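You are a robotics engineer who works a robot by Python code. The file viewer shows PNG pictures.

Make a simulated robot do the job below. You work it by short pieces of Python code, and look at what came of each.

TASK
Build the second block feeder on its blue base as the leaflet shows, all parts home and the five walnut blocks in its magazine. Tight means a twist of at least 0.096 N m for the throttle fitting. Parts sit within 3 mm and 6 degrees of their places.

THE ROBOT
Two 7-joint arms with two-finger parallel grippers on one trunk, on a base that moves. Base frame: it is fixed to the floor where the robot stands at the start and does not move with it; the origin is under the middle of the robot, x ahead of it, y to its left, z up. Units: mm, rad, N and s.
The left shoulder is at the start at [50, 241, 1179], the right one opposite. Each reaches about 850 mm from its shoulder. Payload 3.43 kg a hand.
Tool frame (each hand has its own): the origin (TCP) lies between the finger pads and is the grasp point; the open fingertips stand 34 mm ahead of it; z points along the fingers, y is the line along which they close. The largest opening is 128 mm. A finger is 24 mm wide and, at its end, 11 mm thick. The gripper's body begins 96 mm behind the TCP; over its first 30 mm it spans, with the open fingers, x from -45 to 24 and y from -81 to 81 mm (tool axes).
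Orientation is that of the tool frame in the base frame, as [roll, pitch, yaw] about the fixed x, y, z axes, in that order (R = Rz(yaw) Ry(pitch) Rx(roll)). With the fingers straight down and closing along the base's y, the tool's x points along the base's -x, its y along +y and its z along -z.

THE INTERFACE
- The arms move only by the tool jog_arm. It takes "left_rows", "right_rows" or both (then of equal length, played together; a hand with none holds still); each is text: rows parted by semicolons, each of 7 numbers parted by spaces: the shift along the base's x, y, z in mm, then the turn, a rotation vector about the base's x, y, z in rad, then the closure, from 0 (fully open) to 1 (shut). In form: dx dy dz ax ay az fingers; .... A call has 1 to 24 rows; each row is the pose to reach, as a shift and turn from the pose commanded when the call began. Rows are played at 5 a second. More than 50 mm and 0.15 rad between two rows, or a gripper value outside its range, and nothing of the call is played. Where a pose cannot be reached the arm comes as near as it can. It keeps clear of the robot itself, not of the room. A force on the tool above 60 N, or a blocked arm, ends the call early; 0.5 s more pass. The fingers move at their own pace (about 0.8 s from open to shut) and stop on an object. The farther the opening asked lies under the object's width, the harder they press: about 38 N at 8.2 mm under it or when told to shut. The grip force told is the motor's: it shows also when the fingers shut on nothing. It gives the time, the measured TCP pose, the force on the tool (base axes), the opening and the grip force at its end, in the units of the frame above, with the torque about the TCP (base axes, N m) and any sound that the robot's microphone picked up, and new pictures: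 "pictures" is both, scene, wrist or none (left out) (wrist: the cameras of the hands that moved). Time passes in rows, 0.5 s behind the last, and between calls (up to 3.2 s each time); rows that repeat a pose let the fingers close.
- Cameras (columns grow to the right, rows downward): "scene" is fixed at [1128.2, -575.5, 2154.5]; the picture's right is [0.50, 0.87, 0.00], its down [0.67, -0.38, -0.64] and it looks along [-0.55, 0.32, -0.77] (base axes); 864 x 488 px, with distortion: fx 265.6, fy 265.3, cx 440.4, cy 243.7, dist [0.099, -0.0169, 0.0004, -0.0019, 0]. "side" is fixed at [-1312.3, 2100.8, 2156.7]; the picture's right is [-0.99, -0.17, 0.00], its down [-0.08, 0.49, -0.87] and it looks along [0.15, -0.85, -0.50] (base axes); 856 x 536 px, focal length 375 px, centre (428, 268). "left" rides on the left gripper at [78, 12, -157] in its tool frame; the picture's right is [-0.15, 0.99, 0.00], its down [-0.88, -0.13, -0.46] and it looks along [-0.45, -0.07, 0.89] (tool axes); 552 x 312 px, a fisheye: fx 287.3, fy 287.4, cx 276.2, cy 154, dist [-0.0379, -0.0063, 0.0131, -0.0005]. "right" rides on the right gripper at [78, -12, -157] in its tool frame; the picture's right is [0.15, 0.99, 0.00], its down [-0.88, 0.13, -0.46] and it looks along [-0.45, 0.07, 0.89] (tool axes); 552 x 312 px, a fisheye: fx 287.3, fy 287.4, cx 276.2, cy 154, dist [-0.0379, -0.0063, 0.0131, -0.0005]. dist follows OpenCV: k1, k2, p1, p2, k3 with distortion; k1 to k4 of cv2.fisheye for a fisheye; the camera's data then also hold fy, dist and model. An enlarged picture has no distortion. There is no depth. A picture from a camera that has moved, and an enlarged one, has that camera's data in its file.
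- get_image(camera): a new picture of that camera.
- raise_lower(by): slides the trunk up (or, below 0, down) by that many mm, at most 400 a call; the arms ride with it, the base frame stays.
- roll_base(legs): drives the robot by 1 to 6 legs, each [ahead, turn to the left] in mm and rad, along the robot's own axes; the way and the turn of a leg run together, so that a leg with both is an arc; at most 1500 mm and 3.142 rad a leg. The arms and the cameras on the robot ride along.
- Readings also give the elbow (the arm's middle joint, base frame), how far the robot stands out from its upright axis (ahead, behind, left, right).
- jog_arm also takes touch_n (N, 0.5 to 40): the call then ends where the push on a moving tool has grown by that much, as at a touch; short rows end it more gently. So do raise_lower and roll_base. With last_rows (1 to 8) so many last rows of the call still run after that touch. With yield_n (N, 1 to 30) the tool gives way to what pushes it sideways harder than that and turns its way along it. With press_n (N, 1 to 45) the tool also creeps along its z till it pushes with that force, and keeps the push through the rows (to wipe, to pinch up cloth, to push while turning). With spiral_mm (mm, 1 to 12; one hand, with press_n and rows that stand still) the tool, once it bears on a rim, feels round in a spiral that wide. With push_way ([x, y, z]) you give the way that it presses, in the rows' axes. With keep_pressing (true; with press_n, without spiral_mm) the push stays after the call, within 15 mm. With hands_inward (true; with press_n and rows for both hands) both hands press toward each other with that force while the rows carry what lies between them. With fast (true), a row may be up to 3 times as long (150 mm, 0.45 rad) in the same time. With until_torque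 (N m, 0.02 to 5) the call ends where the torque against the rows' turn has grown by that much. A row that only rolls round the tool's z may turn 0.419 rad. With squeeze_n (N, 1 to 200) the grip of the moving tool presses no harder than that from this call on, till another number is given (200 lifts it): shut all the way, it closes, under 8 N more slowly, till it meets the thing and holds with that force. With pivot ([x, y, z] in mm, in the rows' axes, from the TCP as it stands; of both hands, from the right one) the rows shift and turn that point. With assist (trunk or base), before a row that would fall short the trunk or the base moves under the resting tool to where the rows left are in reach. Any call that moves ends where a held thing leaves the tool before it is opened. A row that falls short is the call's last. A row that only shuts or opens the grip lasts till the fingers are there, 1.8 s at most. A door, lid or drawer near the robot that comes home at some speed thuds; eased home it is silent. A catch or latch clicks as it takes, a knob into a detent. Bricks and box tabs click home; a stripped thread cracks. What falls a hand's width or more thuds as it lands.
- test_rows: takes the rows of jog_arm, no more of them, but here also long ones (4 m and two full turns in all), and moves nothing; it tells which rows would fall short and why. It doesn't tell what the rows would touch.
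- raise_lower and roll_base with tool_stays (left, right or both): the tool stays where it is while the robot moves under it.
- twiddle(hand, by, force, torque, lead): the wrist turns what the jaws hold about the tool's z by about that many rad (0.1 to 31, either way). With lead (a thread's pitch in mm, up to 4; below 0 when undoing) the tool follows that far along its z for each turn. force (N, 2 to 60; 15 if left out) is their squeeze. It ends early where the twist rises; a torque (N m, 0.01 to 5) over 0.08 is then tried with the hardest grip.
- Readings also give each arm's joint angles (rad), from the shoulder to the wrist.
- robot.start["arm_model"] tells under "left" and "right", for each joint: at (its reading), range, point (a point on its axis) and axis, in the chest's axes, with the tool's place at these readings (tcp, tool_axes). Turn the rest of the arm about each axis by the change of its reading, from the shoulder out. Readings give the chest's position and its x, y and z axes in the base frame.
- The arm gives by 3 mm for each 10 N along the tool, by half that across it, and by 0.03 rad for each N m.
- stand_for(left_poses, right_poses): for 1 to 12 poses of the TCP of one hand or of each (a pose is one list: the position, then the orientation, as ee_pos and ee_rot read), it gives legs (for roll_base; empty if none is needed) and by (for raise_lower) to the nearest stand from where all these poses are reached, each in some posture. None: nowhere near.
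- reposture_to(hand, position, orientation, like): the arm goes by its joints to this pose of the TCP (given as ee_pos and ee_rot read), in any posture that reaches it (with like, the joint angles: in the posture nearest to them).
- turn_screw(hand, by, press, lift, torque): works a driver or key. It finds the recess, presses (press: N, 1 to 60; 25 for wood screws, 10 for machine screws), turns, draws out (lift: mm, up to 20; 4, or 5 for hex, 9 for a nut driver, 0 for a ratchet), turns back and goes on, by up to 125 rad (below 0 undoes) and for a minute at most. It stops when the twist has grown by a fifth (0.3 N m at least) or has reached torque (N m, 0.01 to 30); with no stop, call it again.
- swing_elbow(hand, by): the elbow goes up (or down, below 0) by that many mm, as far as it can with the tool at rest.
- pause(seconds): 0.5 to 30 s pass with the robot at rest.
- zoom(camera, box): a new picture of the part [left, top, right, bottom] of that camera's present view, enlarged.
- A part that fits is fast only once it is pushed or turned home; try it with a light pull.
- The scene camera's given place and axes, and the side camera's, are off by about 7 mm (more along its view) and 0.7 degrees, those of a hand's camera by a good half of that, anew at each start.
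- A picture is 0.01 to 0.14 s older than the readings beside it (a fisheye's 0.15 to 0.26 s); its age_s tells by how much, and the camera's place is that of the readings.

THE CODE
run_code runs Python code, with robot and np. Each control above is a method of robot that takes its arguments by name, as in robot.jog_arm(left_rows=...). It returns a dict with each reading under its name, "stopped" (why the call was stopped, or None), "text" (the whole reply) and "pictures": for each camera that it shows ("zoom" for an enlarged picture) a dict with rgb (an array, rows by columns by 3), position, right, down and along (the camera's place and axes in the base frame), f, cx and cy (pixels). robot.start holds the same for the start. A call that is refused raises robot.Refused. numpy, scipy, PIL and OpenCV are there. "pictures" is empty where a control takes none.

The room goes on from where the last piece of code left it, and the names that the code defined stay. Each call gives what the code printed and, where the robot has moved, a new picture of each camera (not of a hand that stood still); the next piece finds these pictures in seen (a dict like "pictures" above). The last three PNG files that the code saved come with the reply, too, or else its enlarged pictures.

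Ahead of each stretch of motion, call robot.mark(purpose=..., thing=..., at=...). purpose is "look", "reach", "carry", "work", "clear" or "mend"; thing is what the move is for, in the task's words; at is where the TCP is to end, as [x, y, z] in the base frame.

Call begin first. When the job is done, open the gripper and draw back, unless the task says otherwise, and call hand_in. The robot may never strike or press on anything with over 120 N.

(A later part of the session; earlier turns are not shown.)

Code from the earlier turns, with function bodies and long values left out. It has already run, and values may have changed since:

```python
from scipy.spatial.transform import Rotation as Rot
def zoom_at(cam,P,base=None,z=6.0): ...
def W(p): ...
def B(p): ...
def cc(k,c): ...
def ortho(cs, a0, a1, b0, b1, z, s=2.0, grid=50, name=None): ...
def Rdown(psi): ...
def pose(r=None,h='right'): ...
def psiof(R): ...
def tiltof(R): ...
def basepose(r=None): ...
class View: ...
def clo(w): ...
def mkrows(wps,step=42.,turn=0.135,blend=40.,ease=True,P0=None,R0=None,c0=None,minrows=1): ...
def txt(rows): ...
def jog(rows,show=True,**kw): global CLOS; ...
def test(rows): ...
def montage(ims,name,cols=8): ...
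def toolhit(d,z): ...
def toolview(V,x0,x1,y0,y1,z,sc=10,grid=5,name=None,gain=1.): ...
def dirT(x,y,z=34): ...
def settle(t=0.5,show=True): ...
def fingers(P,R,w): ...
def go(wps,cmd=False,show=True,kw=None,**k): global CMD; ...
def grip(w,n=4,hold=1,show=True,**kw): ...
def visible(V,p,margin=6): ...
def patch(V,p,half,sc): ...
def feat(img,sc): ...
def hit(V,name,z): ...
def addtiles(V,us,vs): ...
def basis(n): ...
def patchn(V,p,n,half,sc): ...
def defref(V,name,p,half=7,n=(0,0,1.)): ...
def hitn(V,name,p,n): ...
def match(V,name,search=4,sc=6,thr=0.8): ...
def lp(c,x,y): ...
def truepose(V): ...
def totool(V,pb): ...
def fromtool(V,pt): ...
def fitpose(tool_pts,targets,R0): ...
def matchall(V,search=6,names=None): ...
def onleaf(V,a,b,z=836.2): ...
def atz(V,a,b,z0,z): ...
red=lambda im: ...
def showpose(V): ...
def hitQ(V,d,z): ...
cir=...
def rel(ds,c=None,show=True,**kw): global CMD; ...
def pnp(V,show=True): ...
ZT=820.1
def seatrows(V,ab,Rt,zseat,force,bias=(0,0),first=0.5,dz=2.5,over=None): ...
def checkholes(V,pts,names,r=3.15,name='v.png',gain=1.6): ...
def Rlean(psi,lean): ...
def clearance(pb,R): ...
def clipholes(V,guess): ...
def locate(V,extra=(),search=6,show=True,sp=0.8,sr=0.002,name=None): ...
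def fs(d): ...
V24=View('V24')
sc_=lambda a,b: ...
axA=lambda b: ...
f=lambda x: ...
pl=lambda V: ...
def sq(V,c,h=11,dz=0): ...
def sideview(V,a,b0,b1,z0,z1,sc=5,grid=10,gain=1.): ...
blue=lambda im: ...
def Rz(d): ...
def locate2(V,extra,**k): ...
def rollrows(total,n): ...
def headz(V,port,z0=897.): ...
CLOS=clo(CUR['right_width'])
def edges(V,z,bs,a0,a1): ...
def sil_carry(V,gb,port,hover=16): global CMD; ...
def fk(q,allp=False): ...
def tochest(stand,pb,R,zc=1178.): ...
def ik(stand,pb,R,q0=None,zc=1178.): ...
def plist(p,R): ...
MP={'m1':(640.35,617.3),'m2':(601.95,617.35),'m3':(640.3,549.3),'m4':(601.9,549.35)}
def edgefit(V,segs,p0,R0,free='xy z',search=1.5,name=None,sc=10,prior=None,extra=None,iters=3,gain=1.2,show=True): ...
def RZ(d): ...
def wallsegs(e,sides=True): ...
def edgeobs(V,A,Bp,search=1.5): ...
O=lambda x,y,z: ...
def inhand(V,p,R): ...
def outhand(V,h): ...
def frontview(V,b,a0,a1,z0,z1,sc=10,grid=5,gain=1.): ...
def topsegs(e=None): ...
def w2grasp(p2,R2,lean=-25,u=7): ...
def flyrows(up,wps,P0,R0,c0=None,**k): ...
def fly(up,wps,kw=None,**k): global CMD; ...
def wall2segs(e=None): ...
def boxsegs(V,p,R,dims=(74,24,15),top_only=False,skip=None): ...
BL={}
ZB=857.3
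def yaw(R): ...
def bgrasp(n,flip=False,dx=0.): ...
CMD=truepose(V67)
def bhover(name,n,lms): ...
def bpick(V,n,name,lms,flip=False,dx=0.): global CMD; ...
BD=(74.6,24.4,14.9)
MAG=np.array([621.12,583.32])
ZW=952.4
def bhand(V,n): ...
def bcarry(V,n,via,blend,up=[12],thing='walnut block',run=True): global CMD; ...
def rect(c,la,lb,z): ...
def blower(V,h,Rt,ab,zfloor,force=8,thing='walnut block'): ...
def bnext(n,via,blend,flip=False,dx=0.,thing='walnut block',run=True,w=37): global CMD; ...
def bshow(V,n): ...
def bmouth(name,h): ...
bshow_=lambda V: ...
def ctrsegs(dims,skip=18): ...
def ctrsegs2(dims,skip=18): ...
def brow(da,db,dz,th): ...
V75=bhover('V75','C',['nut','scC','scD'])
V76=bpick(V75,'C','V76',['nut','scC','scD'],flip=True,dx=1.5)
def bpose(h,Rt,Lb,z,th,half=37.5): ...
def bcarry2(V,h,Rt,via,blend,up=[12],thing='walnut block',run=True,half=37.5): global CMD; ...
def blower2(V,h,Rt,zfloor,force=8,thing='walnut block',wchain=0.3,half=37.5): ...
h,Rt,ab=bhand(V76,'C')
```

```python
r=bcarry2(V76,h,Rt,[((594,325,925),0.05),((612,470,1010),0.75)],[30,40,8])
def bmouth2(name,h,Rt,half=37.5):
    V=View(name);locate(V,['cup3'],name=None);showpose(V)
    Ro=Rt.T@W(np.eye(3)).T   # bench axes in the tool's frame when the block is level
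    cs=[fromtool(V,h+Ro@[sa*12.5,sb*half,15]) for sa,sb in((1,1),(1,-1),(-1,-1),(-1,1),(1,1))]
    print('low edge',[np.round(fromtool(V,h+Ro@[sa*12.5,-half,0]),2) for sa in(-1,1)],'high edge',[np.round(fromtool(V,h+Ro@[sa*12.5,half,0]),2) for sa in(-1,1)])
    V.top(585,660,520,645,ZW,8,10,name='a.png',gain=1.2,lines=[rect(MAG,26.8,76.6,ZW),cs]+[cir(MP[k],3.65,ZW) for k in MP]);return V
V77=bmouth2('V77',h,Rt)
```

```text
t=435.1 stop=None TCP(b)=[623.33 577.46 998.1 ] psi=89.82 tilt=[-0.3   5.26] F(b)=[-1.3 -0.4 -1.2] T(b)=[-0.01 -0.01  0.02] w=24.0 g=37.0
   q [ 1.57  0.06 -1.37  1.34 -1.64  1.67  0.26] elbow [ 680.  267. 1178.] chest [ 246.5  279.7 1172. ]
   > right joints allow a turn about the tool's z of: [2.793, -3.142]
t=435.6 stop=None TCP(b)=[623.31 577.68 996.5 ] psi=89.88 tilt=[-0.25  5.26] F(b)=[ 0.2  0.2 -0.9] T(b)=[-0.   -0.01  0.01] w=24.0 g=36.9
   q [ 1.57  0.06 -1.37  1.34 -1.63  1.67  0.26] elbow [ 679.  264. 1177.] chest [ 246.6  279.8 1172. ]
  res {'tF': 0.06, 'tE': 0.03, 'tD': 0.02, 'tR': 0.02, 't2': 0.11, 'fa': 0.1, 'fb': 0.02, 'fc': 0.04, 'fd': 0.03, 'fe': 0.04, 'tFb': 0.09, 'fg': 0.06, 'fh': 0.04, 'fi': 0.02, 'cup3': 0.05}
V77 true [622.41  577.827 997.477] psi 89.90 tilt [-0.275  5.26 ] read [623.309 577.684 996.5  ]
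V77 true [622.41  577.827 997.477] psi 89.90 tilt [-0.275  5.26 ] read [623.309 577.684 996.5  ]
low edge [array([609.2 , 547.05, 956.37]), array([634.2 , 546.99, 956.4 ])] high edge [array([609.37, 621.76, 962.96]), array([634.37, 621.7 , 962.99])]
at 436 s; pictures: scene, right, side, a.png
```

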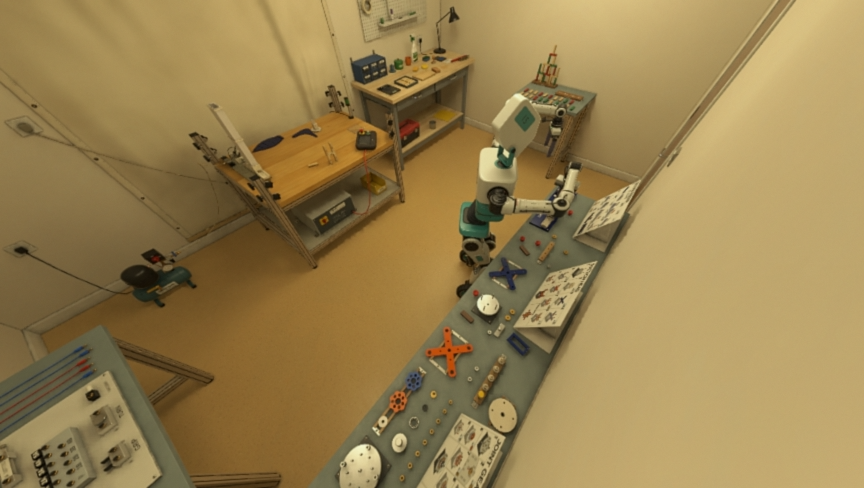

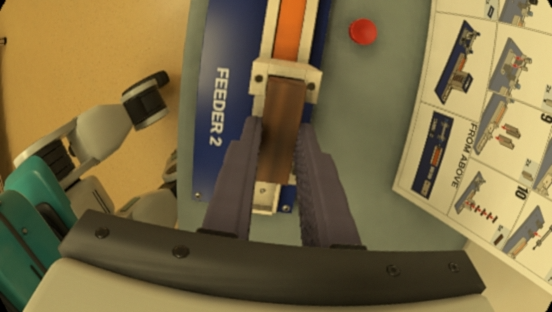

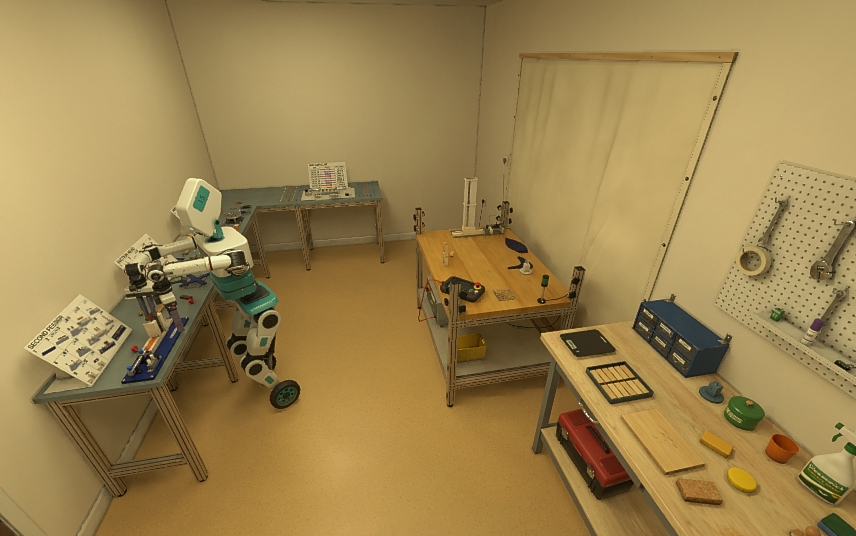

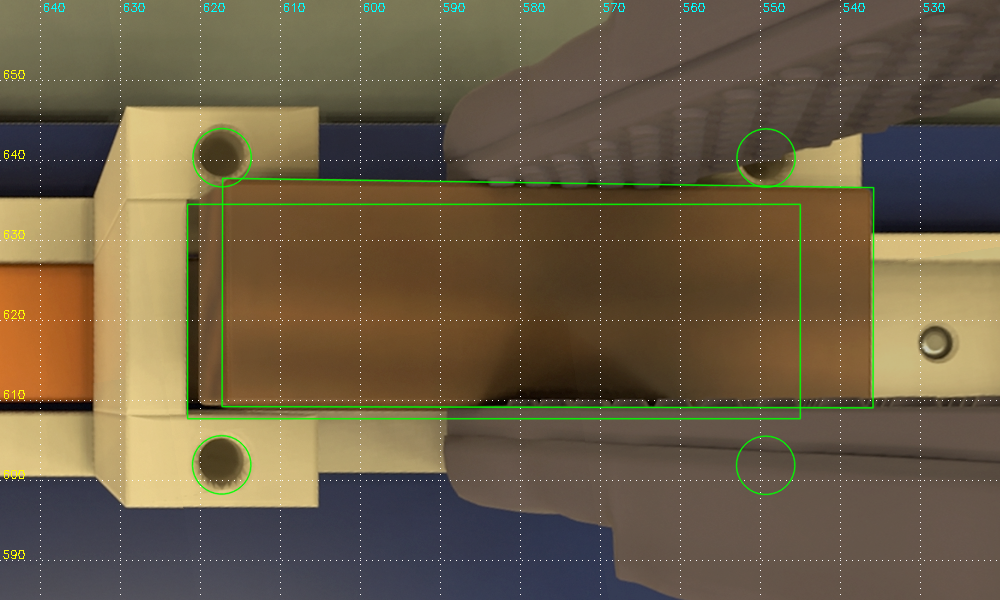

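```python
MAG0=np.array([621.12,583.32])
def mouth(V):
    global MAG
    w,d,c,t=24.95,12.04,13.4,7.64
    sg=lambda e:[((-d,-w,0),(-d,w,0)),((-d,-w,0),(d,-w,0)),((-d,w,0),(d,w,0)),((d,-w,0),(d,-c,0)),((d,c+3,0),(d,w,0)),((-d+t,-c,0),(-d+t,c,0))]
    p,R,_=edgefit(V,sg,(621.15,617.32,ZW),RZ(-90),[0,1,5],search=1.3)
    MAG=MAG0+0.75*(p[:2]-[621.15,617.32]);print('mouth',MAG)
mouth(V77)
r=blower2(V77,h,Rt,846.1+30)
```

```text
V77 fit [621.69 617.3  952.4 ] rpy [  0.     0.   -90.05] extra [] n 44 med 0.06 in 0.80
mouth [621.524 583.306]
hover error [ 0.6  -0.13 -0.99]
t=441.3 stop=stopped in row 23 (right hand): the force on the tool changed by as much as was asked; the commanded pose now lies on the row's line, as far along as the tool got TCP(b)=[621.75 580.63 913.5 ] psi=89.88 tilt=[-0.32  0.06] F(b)=[-0.3  0.   1.3] T(b)=[ 0.06 -0.    0.  ] w=24.0 g=37.3
   q [ 1.46 -0.   -1.49  1.23 -1.7   1.61  0.22] elbow [ 669.  285. 1140.] chest [ 246.5  279.6 1172. ]
   > right joints allow a turn about the tool's z of: [2.793, -3.142]
   > stopped in row 23 (right hand): the force on the tool changed by as much as was asked; the commanded pose now lies on the row's line, as far along as the tool got
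went down 83.0 of 83.2
at 441 s; pictures: scene, right, side
```

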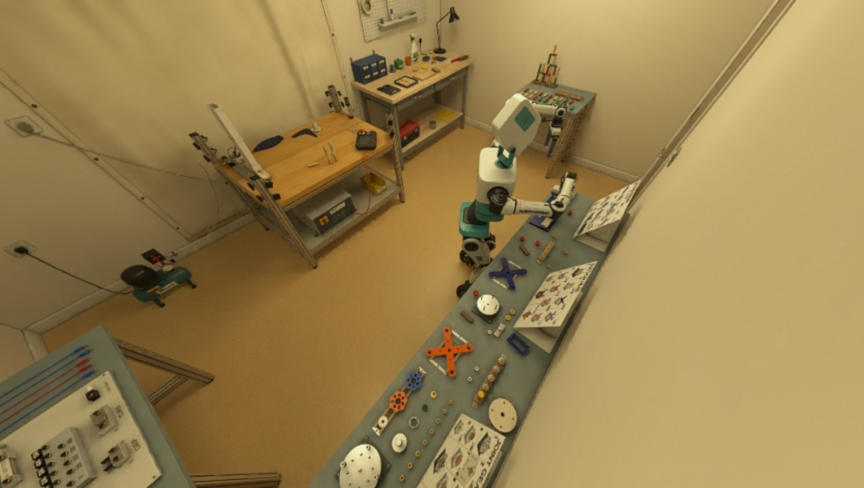

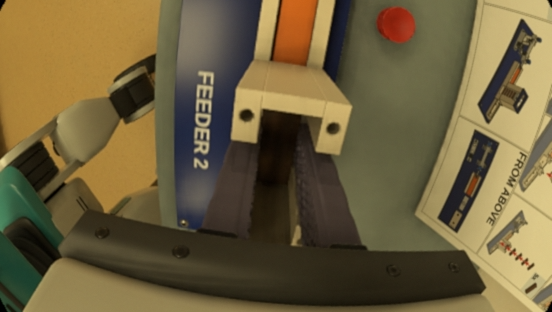

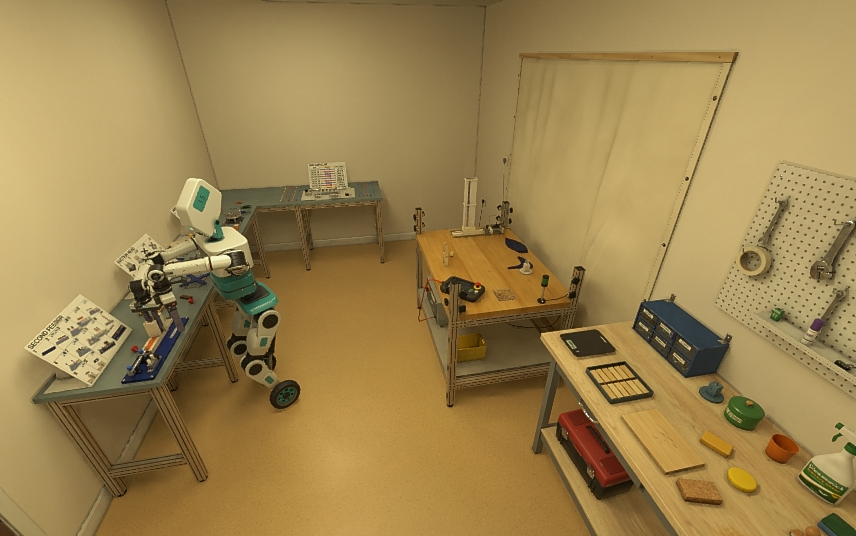

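```python
bnext('D',[((640,330,1003),0.6)],[8,60,20],flip=True,run=False)
g,psi=bgrasp('D',True);print(g,psi)
test(mkrows([((640,330,1003),130,None),((g[0],g[1],925),psi,None),(g,psi,None)]))
st=basepose()
for z in(857,884,925,960):
    print(z,ik(st,(g[0],g[1],z),Rdown(psi),q0=np.array([1.4,1.0,-1.5,2,-1.7,1.55,-.8]),zc=1172)[:2])
```

```text
15 every row is in reach
[622. 581. 932.] 90 (183.6, 308.5)
[622. 581. 963.] 90 (199.2, 308.5)
[622. 581. 994.] 90 (214.8, 308.5)
[ 623.  564. 1006.] 91 (220.4, 306.7)
[ 626.  523. 1005.] 98 (214.8, 299.2)
[ 629.  481. 1005.] 104 (209.7, 292.9)
[ 632.  440. 1004.] 111 (205.7, 287.8)
[ 635.  398. 1004.] 118 (202.8, 283.9)
[ 637.  356. 1001.] 124 (200.6, 282.3)
[636. 316. 990.] 131 (198.6, 285.4)
[631. 279. 973.] 138 (196.9, 293.1)
[625. 243. 952.] 145 (197.7, 303.5)
[620. 208. 930.] 152 (214.0, 314.9)
[618. 198. 900.] 154 (214.3, 318.3)
[618. 198. 884.] 154 (213.3, 318.3)
[617.918 198.15  857.3  ] 154.2
13 every row is in reach
857 (array([ 1.45 ,  1.286, -1.808,  2.478, -1.873,  1.384, -0.907]), np.float64(0.015046210263602571))
884 (array([ 1.45 ,  1.307, -1.687,  2.505, -1.778,  1.459, -0.92 ]), np.float64(0.016543979156565757))
925 (array([ 1.146,  1.294, -1.171,  2.513, -1.638,  1.658, -0.938]), np.float64(2.199741058020918))
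960 (array([ 1.478,  1.309, -1.359,  2.513, -1.48 ,  1.664, -0.925]), np.float64(1.55633475776485))
at 441 s; pictures: scene, side
```

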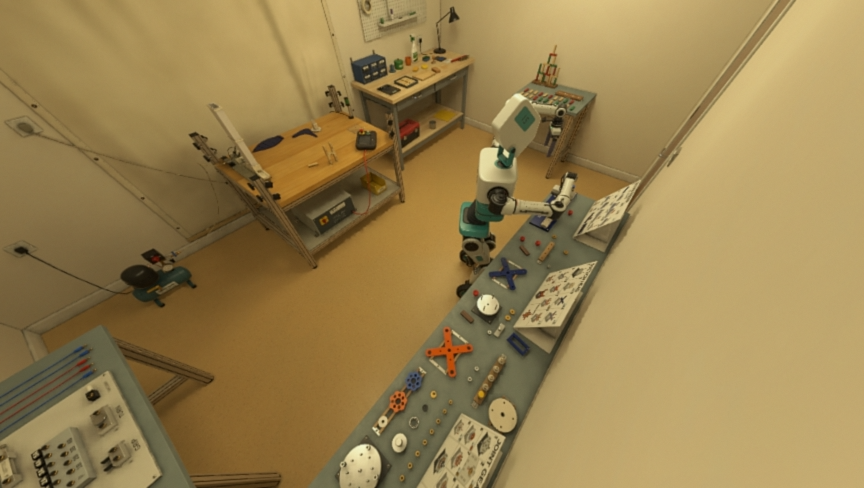

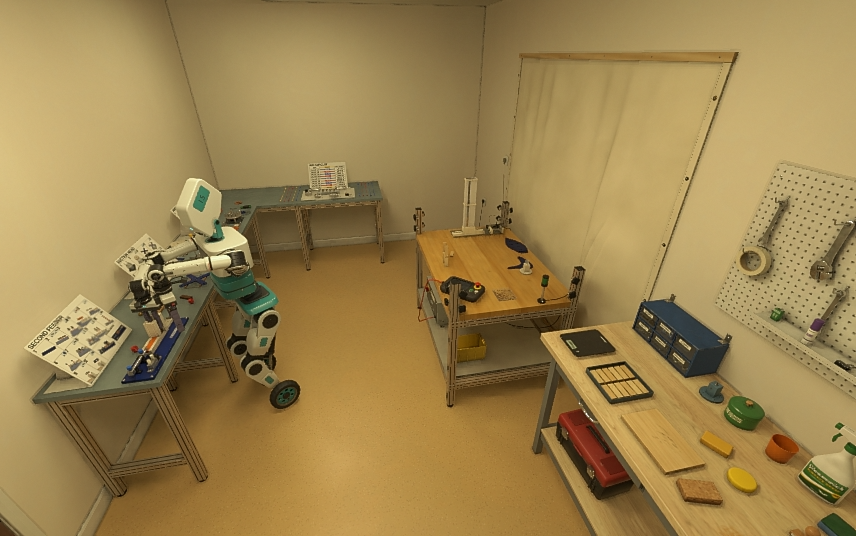

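```python
def bgrasp2(n,flip=False,dx=0.,lean=0.,z=ZB):
    p,R=BL[n];psi=yaw(R)+(180 if flip else 0);Rr=Rlean(psi,lean);zc=B(Rr[:,2])
    g=np.array([p[0],p[1],z+12*abs(np.sin(np.radians(lean)))-34*(1-np.cos(np.radians(lean)))])+0.5*B(Rr[:,1])+dx*R[:,0];g[:2]-=28*zc[:2]
    return g,Rr
def bnext2(g,Rr,via,blend,thing='walnut block',run=True,w=37,held='walnut block',top=925,hov=27,w0=37):
    global CMD
    CMD=pose();p=B(CMD[0]);U=994-p[2];k=int(np.ceil((U-18)/40));up=[18]+list(np.linspace(18,U,k+1)[1:])
    R0=CMD[1];rv=Rot.from_matrix(Rr@R0.T).as_rotvec();Rf=lambda f:Rot.from_rotvec(rv*f).as_matrix()@R0
    d=np.array(via[0][0][:2])-p[:2];d/=np.linalg.norm(d)
    wps=[((*(p[:2]+10*d),1006),None,w0)]+[(q,Rf(f),w) for q,f in via]+[((g[0],g[1],top),Rr,w),(g+[0,0,hov],Rr,w)]
    if not run:
        rows=flyrows(up,wps,*CMD,c0=clo(w0),blend=blend)
        print(len(rows),robot.test_rows(right_rows=txt(rows[::-1][::int(np.ceil(len(rows)/24))][::-1]))['text'])
        for x in rows: Rq=Rot.from_rotvec(x[3:6]).as_matrix()@R0;print(np.round(B(x[:3]+CMD[0])),round(psiof(Rq)),clearance(B(x[:3]+CMD[0]),Rq))
        return
    robot.mark(purpose='clear',thing=held,at=list(map(float,W((p[0],p[1],994)))))
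    grip(w0,n=1,hold=0,show=False)
    robot.mark(purpose='reach',thing=thing,at=list(map(float,W(g))))
    r=fly(up,wps,blend=blend);settle();return r
def bpick2(V,n,name,lms,**k):
    global CMD
    g,Rr=bgrasp2(n,**k);CMD=truepose(V)
    r=go([(g,Rr,37)],cmd=True,step=12,kw=dict(touch_n=4))
    if r['stopped']: return None
    grip(13,n=2,hold=2)
    V=View(name);locate(V,lms,name=None);showpose(V)
    p,R=BL[n];p,R,e=edgefit(V,boxsegs(V,p,R,BD,skip=18),p,R,[0,1,5,6,7,8],extra=BD,search=2.0,name='a.png',sc=8,gain=1.5);BL[n]=(p,R)
    print('in hand',totool(V,p),'yaw to tool %.2f'%(yaw(R)-psiof(truepose(V)[1])))
    return V
g,Rr=bgrasp2('D',True,lean=-6);print(g)
r=bnext2(g,Rr,[((645,330,1003),0.6)],[8,60,20])
V78=bhover('V78','D',['spc','scC','scD'])
V78.top(530,720,100,290,835,5,10,name='a2.png',gain=1.2)
```

```text
[620.553 196.876 858.368]
t=445.4 stop=None TCP(b)=[619.74 195.54 884.6 ] psi=154.51 tilt=[-5.48  2.32] F(b)=[ 1.1 -0.3  0.5] T(b)=[0.04 0.02 0.  ] w=36.5 g=0.0
   q [ 1.18  1.38 -1.39  2.45 -1.68  1.45 -1.07] elbow [ 640. -114. 1145.] chest [ 246.5  279.7 1172. ]
   > right joints allow a turn about the tool's z of: [4.014, -1.92]
t=445.9 stop=None TCP(b)=[619.96 195.57 885.1 ] psi=154.34 tilt=[-5.4   2.37] F(b)=[ 0.5 -0.1  1.2] T(b)=[-0.    0.02 -0.05] w=36.5 g=0.0
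   q [ 1.18  1.38 -1.39  2.45 -1.68  1.45 -1.07] elbow [ 640. -114. 1145.] chest [ 246.5  279.7 1172. ]
  res {'fa': 0.09, 'scC': 0.08}
V78 true [619.462 195.842 885.074] psi 154.33 tilt [-5.46   2.354] read [619.959 195.566 885.1  ]
V78 true [619.462 195.842 885.074] psi 154.33 tilt [-5.46   2.354] read [619.959 195.566 885.1  ]
V78 fit [617.67 197.83 820.1 ] rpy [  0.     0.   -25.94] extra [] n 64 med 0.08 in 0.61
at 446 s; pictures: scene, right, side, a.png, a2.png
```

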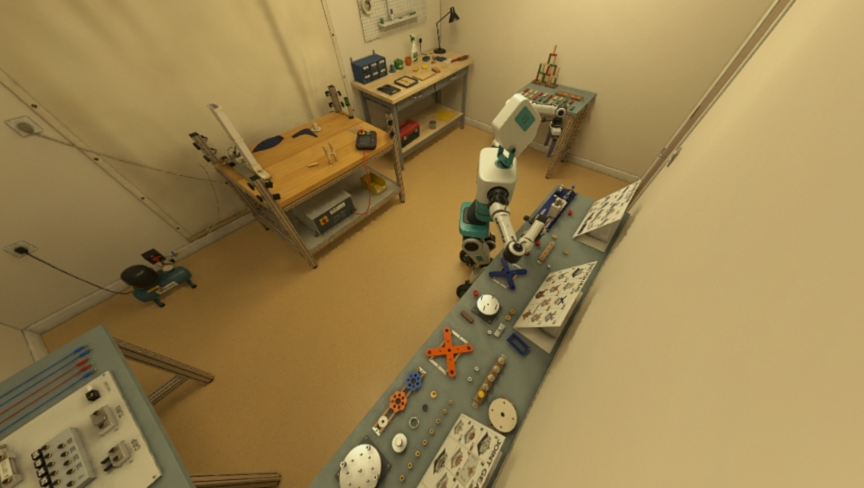

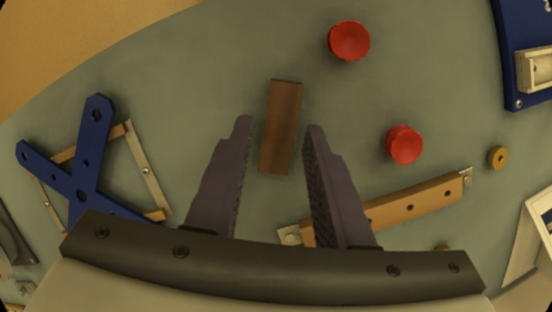

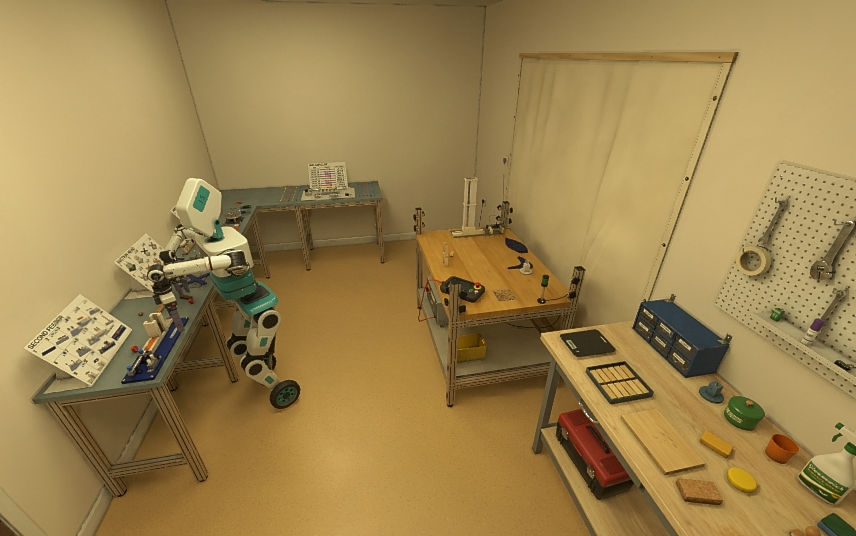

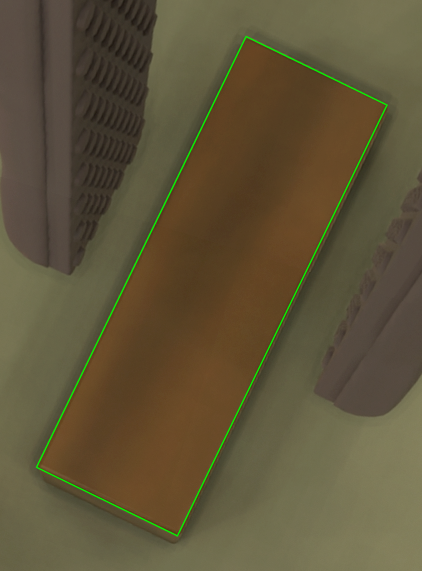

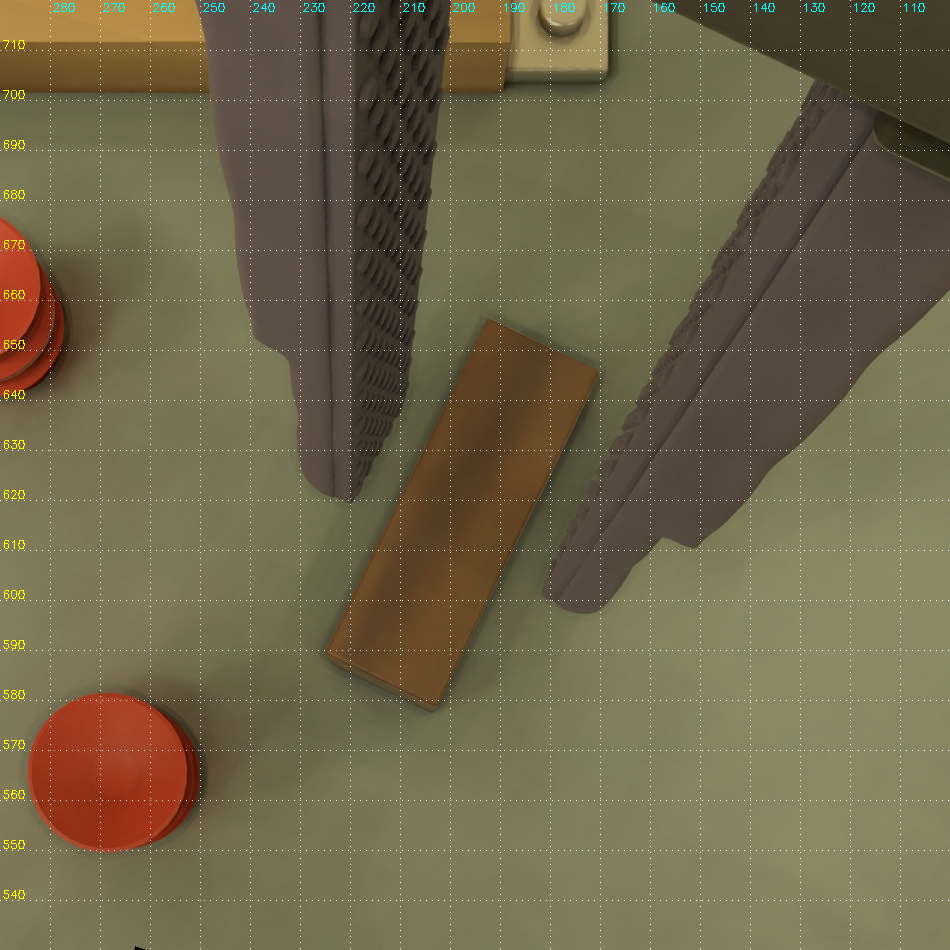

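```python
V79=bpick2(V78,'D','V79',['nut','scC','scD'],flip=True,lean=-6)
def bshow2(V,n,zt=15,half=37.5):
    """the block's top, seen square in the block's own frame"""
    p,R=BL[n];ims=[]
    for x0 in(half-12,-half-10):
        ii,jj=np.meshgrid(np.arange(36*14),np.arange(22*14))
        im=np.ascontiguousarray(V.sample(W(p+np.c_[x0+22-jj.ravel()/14,18-ii.ravel()/14,np.full(ii.size,zt)]@R.T)).reshape(22*14,36*14,3));im=(255*(im/255.)**(1/1.5)).astype(np.uint8)
        for x in(-half,half):
            y=int(round((x0+22-x)*14))
            if 0<=y<len(im): im[y,::6]=255
        for yy in(-12.5,12.5): im[::6,int(round((18-yy)*14))]=255
        ims.append(im)
    montage(ims,'a2.png',2)
if V79: bshow2(V79,'D')
```

```text
t=447.4 stop=None TCP(b)=[622.71 196.34 858.9 ] psi=154.45 tilt=[-5.    2.68] F(b)=[-1.   0.5 -0.4] T(b)=[ 0.   -0.02  0.01] w=36.5 g=0.2
   q [ 1.12  1.36 -1.43  2.42 -1.78  1.39 -1.08] elbow [ 645. -116. 1137.] chest [ 246.6  279.6 1172. ]
   > right joints allow a turn about the tool's z of: [4.014, -1.92]
t=448.7 stop=None TCP(b)=[622.71 196.34 858.9 ] psi=153.76 tilt=[-5.07  2.66] F(b)=[-0.2 -0.5  0.1] T(b)=[-0.01  0.   -0.01] w=23.9 g=36.7
   q [ 1.12  1.36 -1.43  2.42 -1.78  1.39 -1.07] elbow [ 645. -116. 1137.] chest [ 246.5  279.7 1172. ]
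   > right joints allow a turn about the tool's z of: [4.014, -1.92]
  res {'nut': 0.1, 'scC': 0.09}
V79 true [621.218 197.033 858.79 ] psi 153.84 tilt [-5.112  2.664] read [622.712 196.34  858.9  ]
V79 true [621.218 197.033 858.79 ] psi 153.84 tilt [-5.112  2.664] read [622.712 196.34  858.9  ]
V79 fit [618.2  198.32 820.1 ] rpy [  0.     0.   -26.18] extra [74.45 24.5  14.98] n 40 med 0.03 in 0.75
in hand [-0.629 -0.268 38.823] yaw to tool -180.02
at 449 s; pictures: scene, right, side, a.png, a2.png
```

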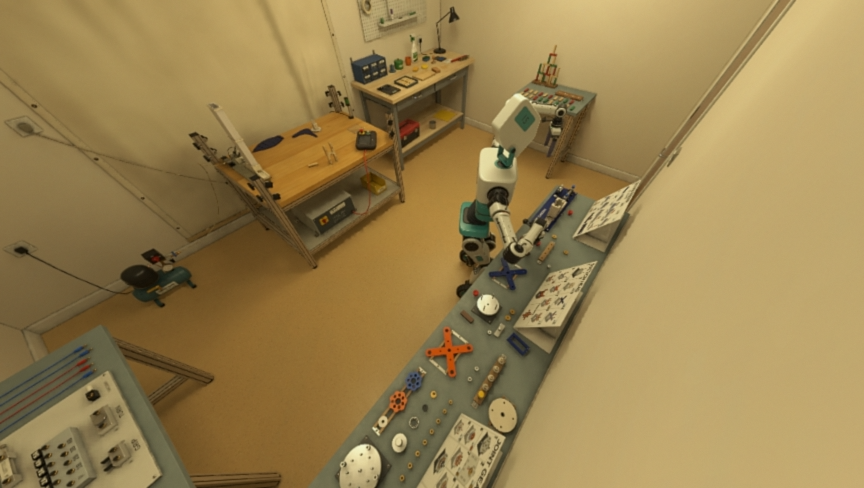

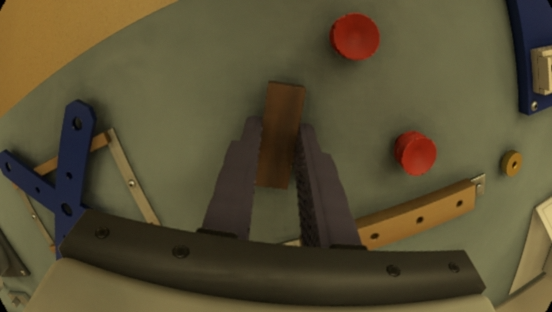

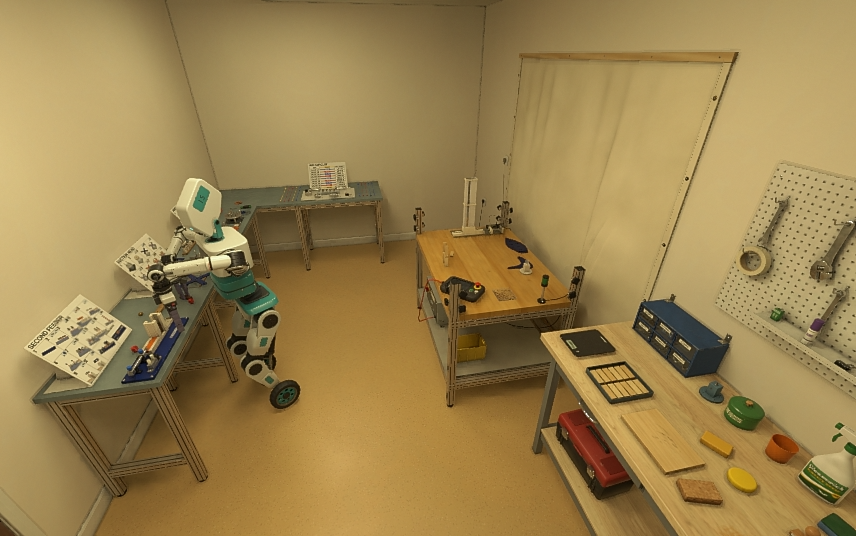

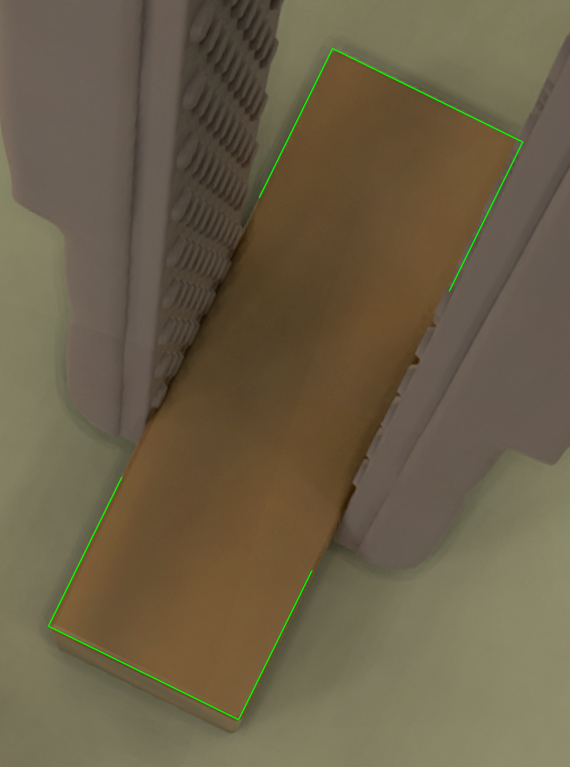

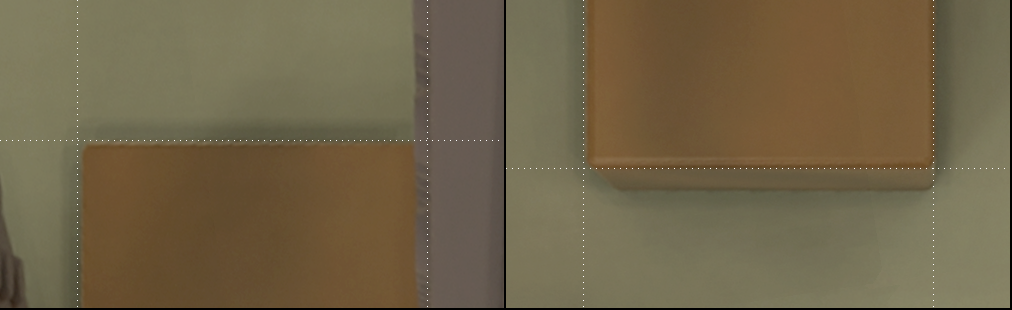

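```python
h,Rt,ab=bhand(V79,'D');print(h,psiof(Rt),tiltof(Rt));MAG=MAG0+[0.2,0]
r=bcarry2(V79,h,Rt,[((630,215,920),0.05),((628,450,1010),0.75)],[30,60,8])
V80=bmouth2('V80',h,Rt);mouth(V80)
```

```text
[-0.629 -0.45  38.823] 90.023761882457 [0.135 5.763]
t=451.7 stop=None TCP(b)=[620.6  579.57 997.5 ] psi=90.68 tilt=[ 0.42 10.83] F(b)=[-0.5  0.3  0.2] T(b)=[ 0.05 -0.02 -0.01] w=23.9 g=36.7
   q [ 1.55  0.13 -1.37  1.46 -1.68  1.59  0.3 ] elbow [ 692.  246. 1173.] chest [ 247.3  279.2 1175.2]
   > right joints allow a turn about the tool's z of: [2.793, -3.316]
t=452.2 stop=None TCP(b)=[620.79 579.5  997.5 ] psi=90.17 tilt=[ 0.4  10.93] F(b)=[-0.5 -0.4 -0.5] T(b)=[-0.01  0.01  0.01] w=23.9 g=36.8
   q [ 1.55  0.13 -1.37  1.46 -1.68  1.59  0.31] elbow [ 692.  246. 1173.] chest [ 247.2  279.2 1175.2]
  res {'tF': 0.09, 'tE': 0.01, 'tD': 0.03, 'tR': 0.07, 't2': 0.13, 'fa': 0.16, 'fb': 0.05, 'fc': 0.04, 'fd': 0.04, 'fe': 0.04, 'tFb': 0.11, 'fg': 0.06, 'fh': 0.04, 'fi': 0.03, 'cup3': 0.04}
V80 true [621.331 579.31  997.575] psi 90.14 tilt [ 0.446 10.894] read [620.787 579.495 997.5  ]
V80 true [621.331 579.31  997.575] psi 90.14 tilt [ 0.446 10.894] read [620.787 579.495 997.5  ]
low edge [array([608.74, 548.72, 955.88]), array([633.74, 548.74, 956.02])] high edge [array([608.63, 623.41, 962.66]), array([633.63, 623.43, 962.8 ])]
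V80 fit [621.62 617.23 952.4 ] rpy [  0.     0.   -90.11] extra [] n 45 med 0.05 in 0.78
mouth [621.472 583.25 ]
at 452 s; pictures: scene, right, side, a.png
```

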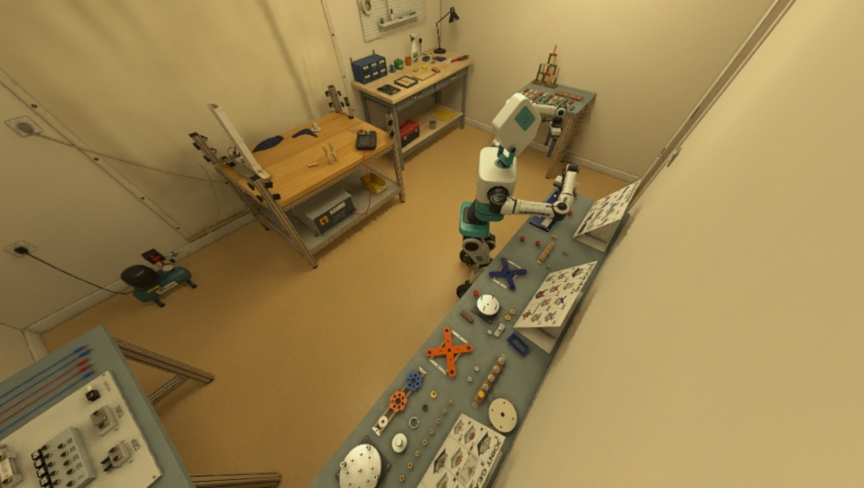

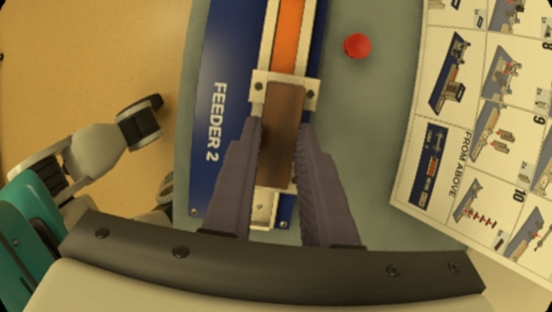

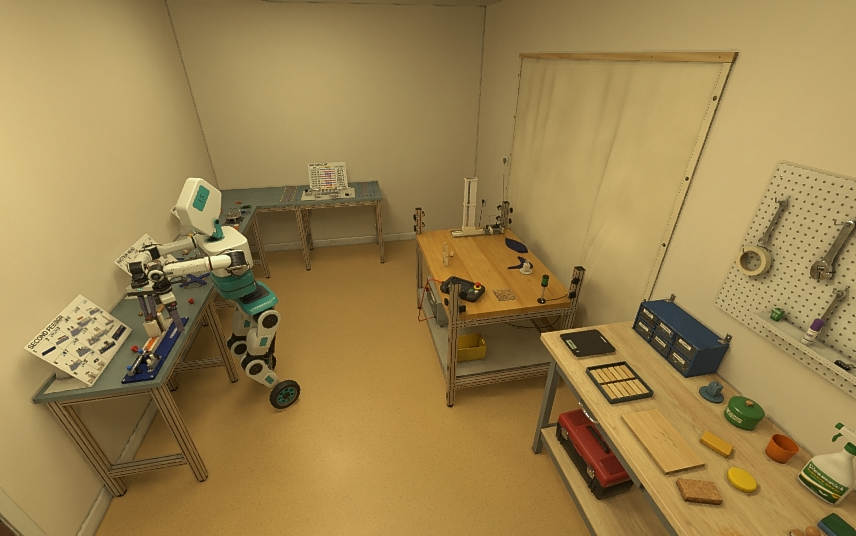

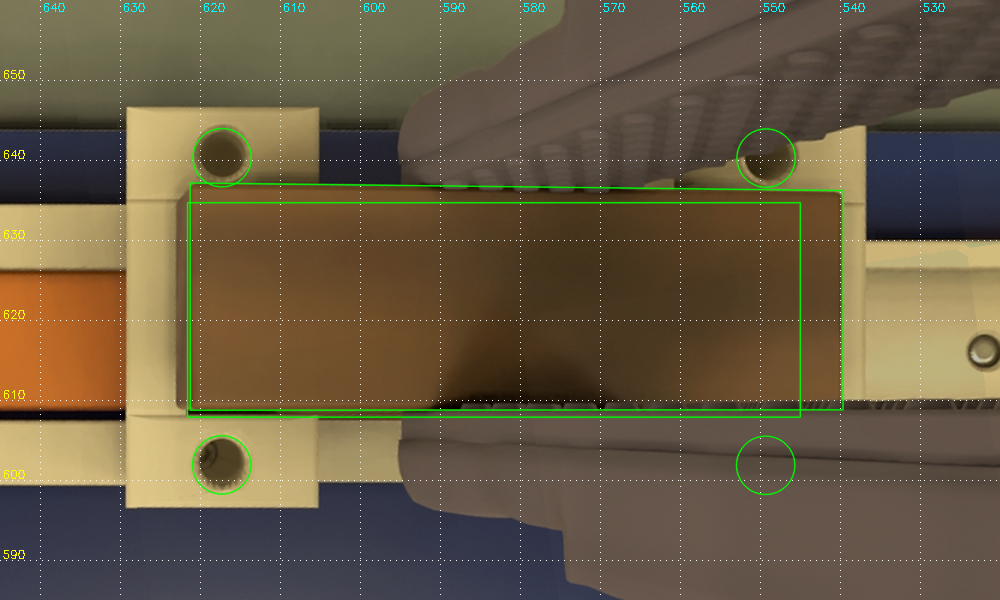

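```python
MAG=np.array([621.3,583.15])
r=blower2(V80,h,Rt,846.1+45)
```

```text
hover error [-0.35  1.47 -1.35]
t=457.5 stop=stopped in row 23 (right hand): the force on the tool changed by as much as was asked; the commanded pose now lies on the row's line, as far along as the tool got TCP(b)=[621.29 578.56 928.2 ] psi=90.05 tilt=[0.26 5.83] F(b)=[-0.2  0.2  2.2] T(b)=[-0.04 -0.03 -0.03] w=23.9 g=36.8
   q [ 1.46  0.08 -1.46  1.37 -1.73  1.55  0.27] elbow [ 683.  263. 1144.] chest [ 247.1  279.2 1175.1]
   > right joints allow a turn about the tool's z of: [2.793, -3.142]
   > stopped in row 23 (right hand): the force on the tool changed by as much as was asked; the commanded pose now lies on the row's line, as far along as the tool got
went down 69.3 of 67.8
at 458 s; pictures: scene, right, side
```

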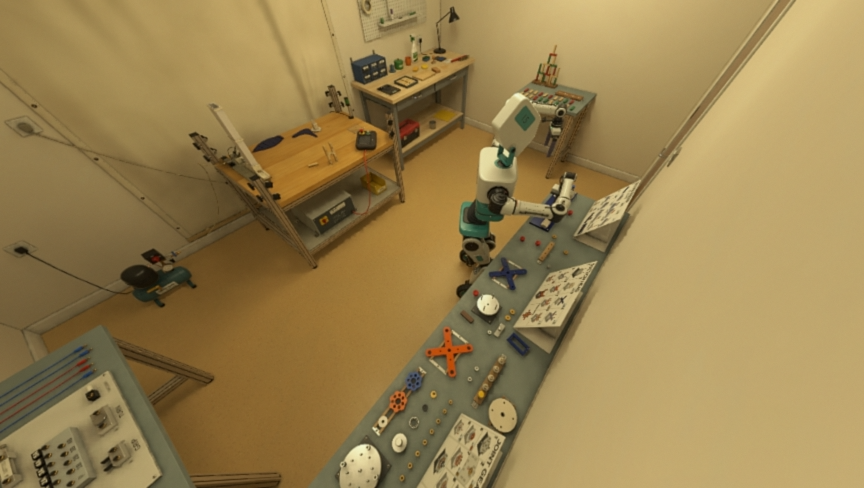

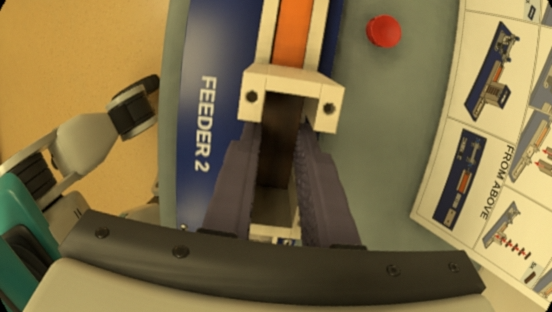

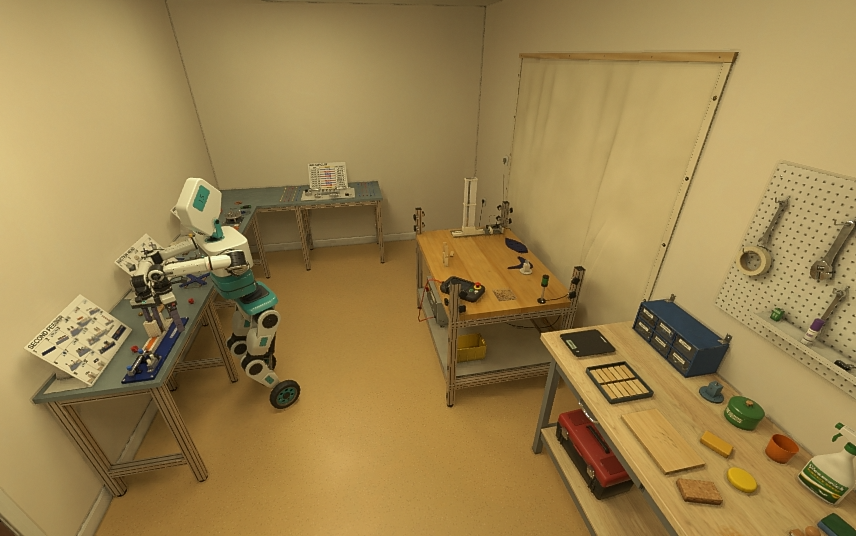

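```python
p=np.array([587.5,-385.5,ZT]);pp,R,e=edgefit(V24,boxsegs(V24,p,RZ(-7.5),BD),p,RZ(-7.5),[0,1,5],search=3,name='a2.png',sc=5);BL['E']=(pp,R)
c=cc('scene',zoom_at('scene',W((720,-330,830))))
ortho([c],520,950,-480,-180,834,s=2.5,grid=50,name='a.png')
g,Rr=bgrasp2('E');print(g)
CMD=pose();p=B(CMD[0]);P1=CMD[0]+[0,0,1000-p[2]]
rv=Rot.from_matrix(Rr@CMD[1].T).as_rotvec();Rf=lambda f:Rot.from_rotvec(rv*f).as_matrix()@CMD[1]
wps=[((690,250,1000),Rf(.3),37),((680,-110,998),Rf(.7),37),((g[0]+3,g[1]+8,990),Rr,37),(g+[0,0,27],Rr,37)]
rows=mkrows(wps,P0=P1,R0=CMD[1],c0=clo(37),blend=[150,130,35],step=49.3);print(len(rows))
for x in rows: print(np.round(B(x[:3]+P1)),round(psiof(Rot.from_rotvec(x[3:6]).as_matrix()@CMD[1])))
t=rows.copy();t[:,2]+=1000-p[2];test(t)
```

```text
V24 fit [ 588.86 -384.35  820.1 ] rpy [ 0.    0.   -7.78] extra [] n 96 med 0.12 in 0.93
[ 588.788 -384.845  857.3  ]
24
[ 626.  555. 1000.] 88
[ 636.  509. 1000.] 84
[ 645.  463. 1000.] 80
[ 655.  417. 1000.] 76
[ 664.  371. 1000.] 71
[ 672.  324. 1000.] 67
[ 678.  278. 1000.] 63
[ 683.  231. 1000.] 58
[ 685.  184. 1000.] 53
[686. 136. 999.] 48
[686.  89. 999.] 43
[684.  42. 999.] 38
[683.  -5. 999.] 33
[679. -52. 998.] 28
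[672. -99. 997.] 23
[ 663. -145.  997.] 18
[ 652. -191.  995.] 13
[ 638. -236.  994.] 8
[ 624. -281.  993.] 3
[ 609. -325.  992.] -2
[ 595. -368.  982.] -7
[ 590. -381.  939.] -8
[ 589. -383.  902.] -8
[ 589. -385.  884.] -8
24 every row is in reach
at 458 s; pictures: scene, side, a2.png, a.png
```

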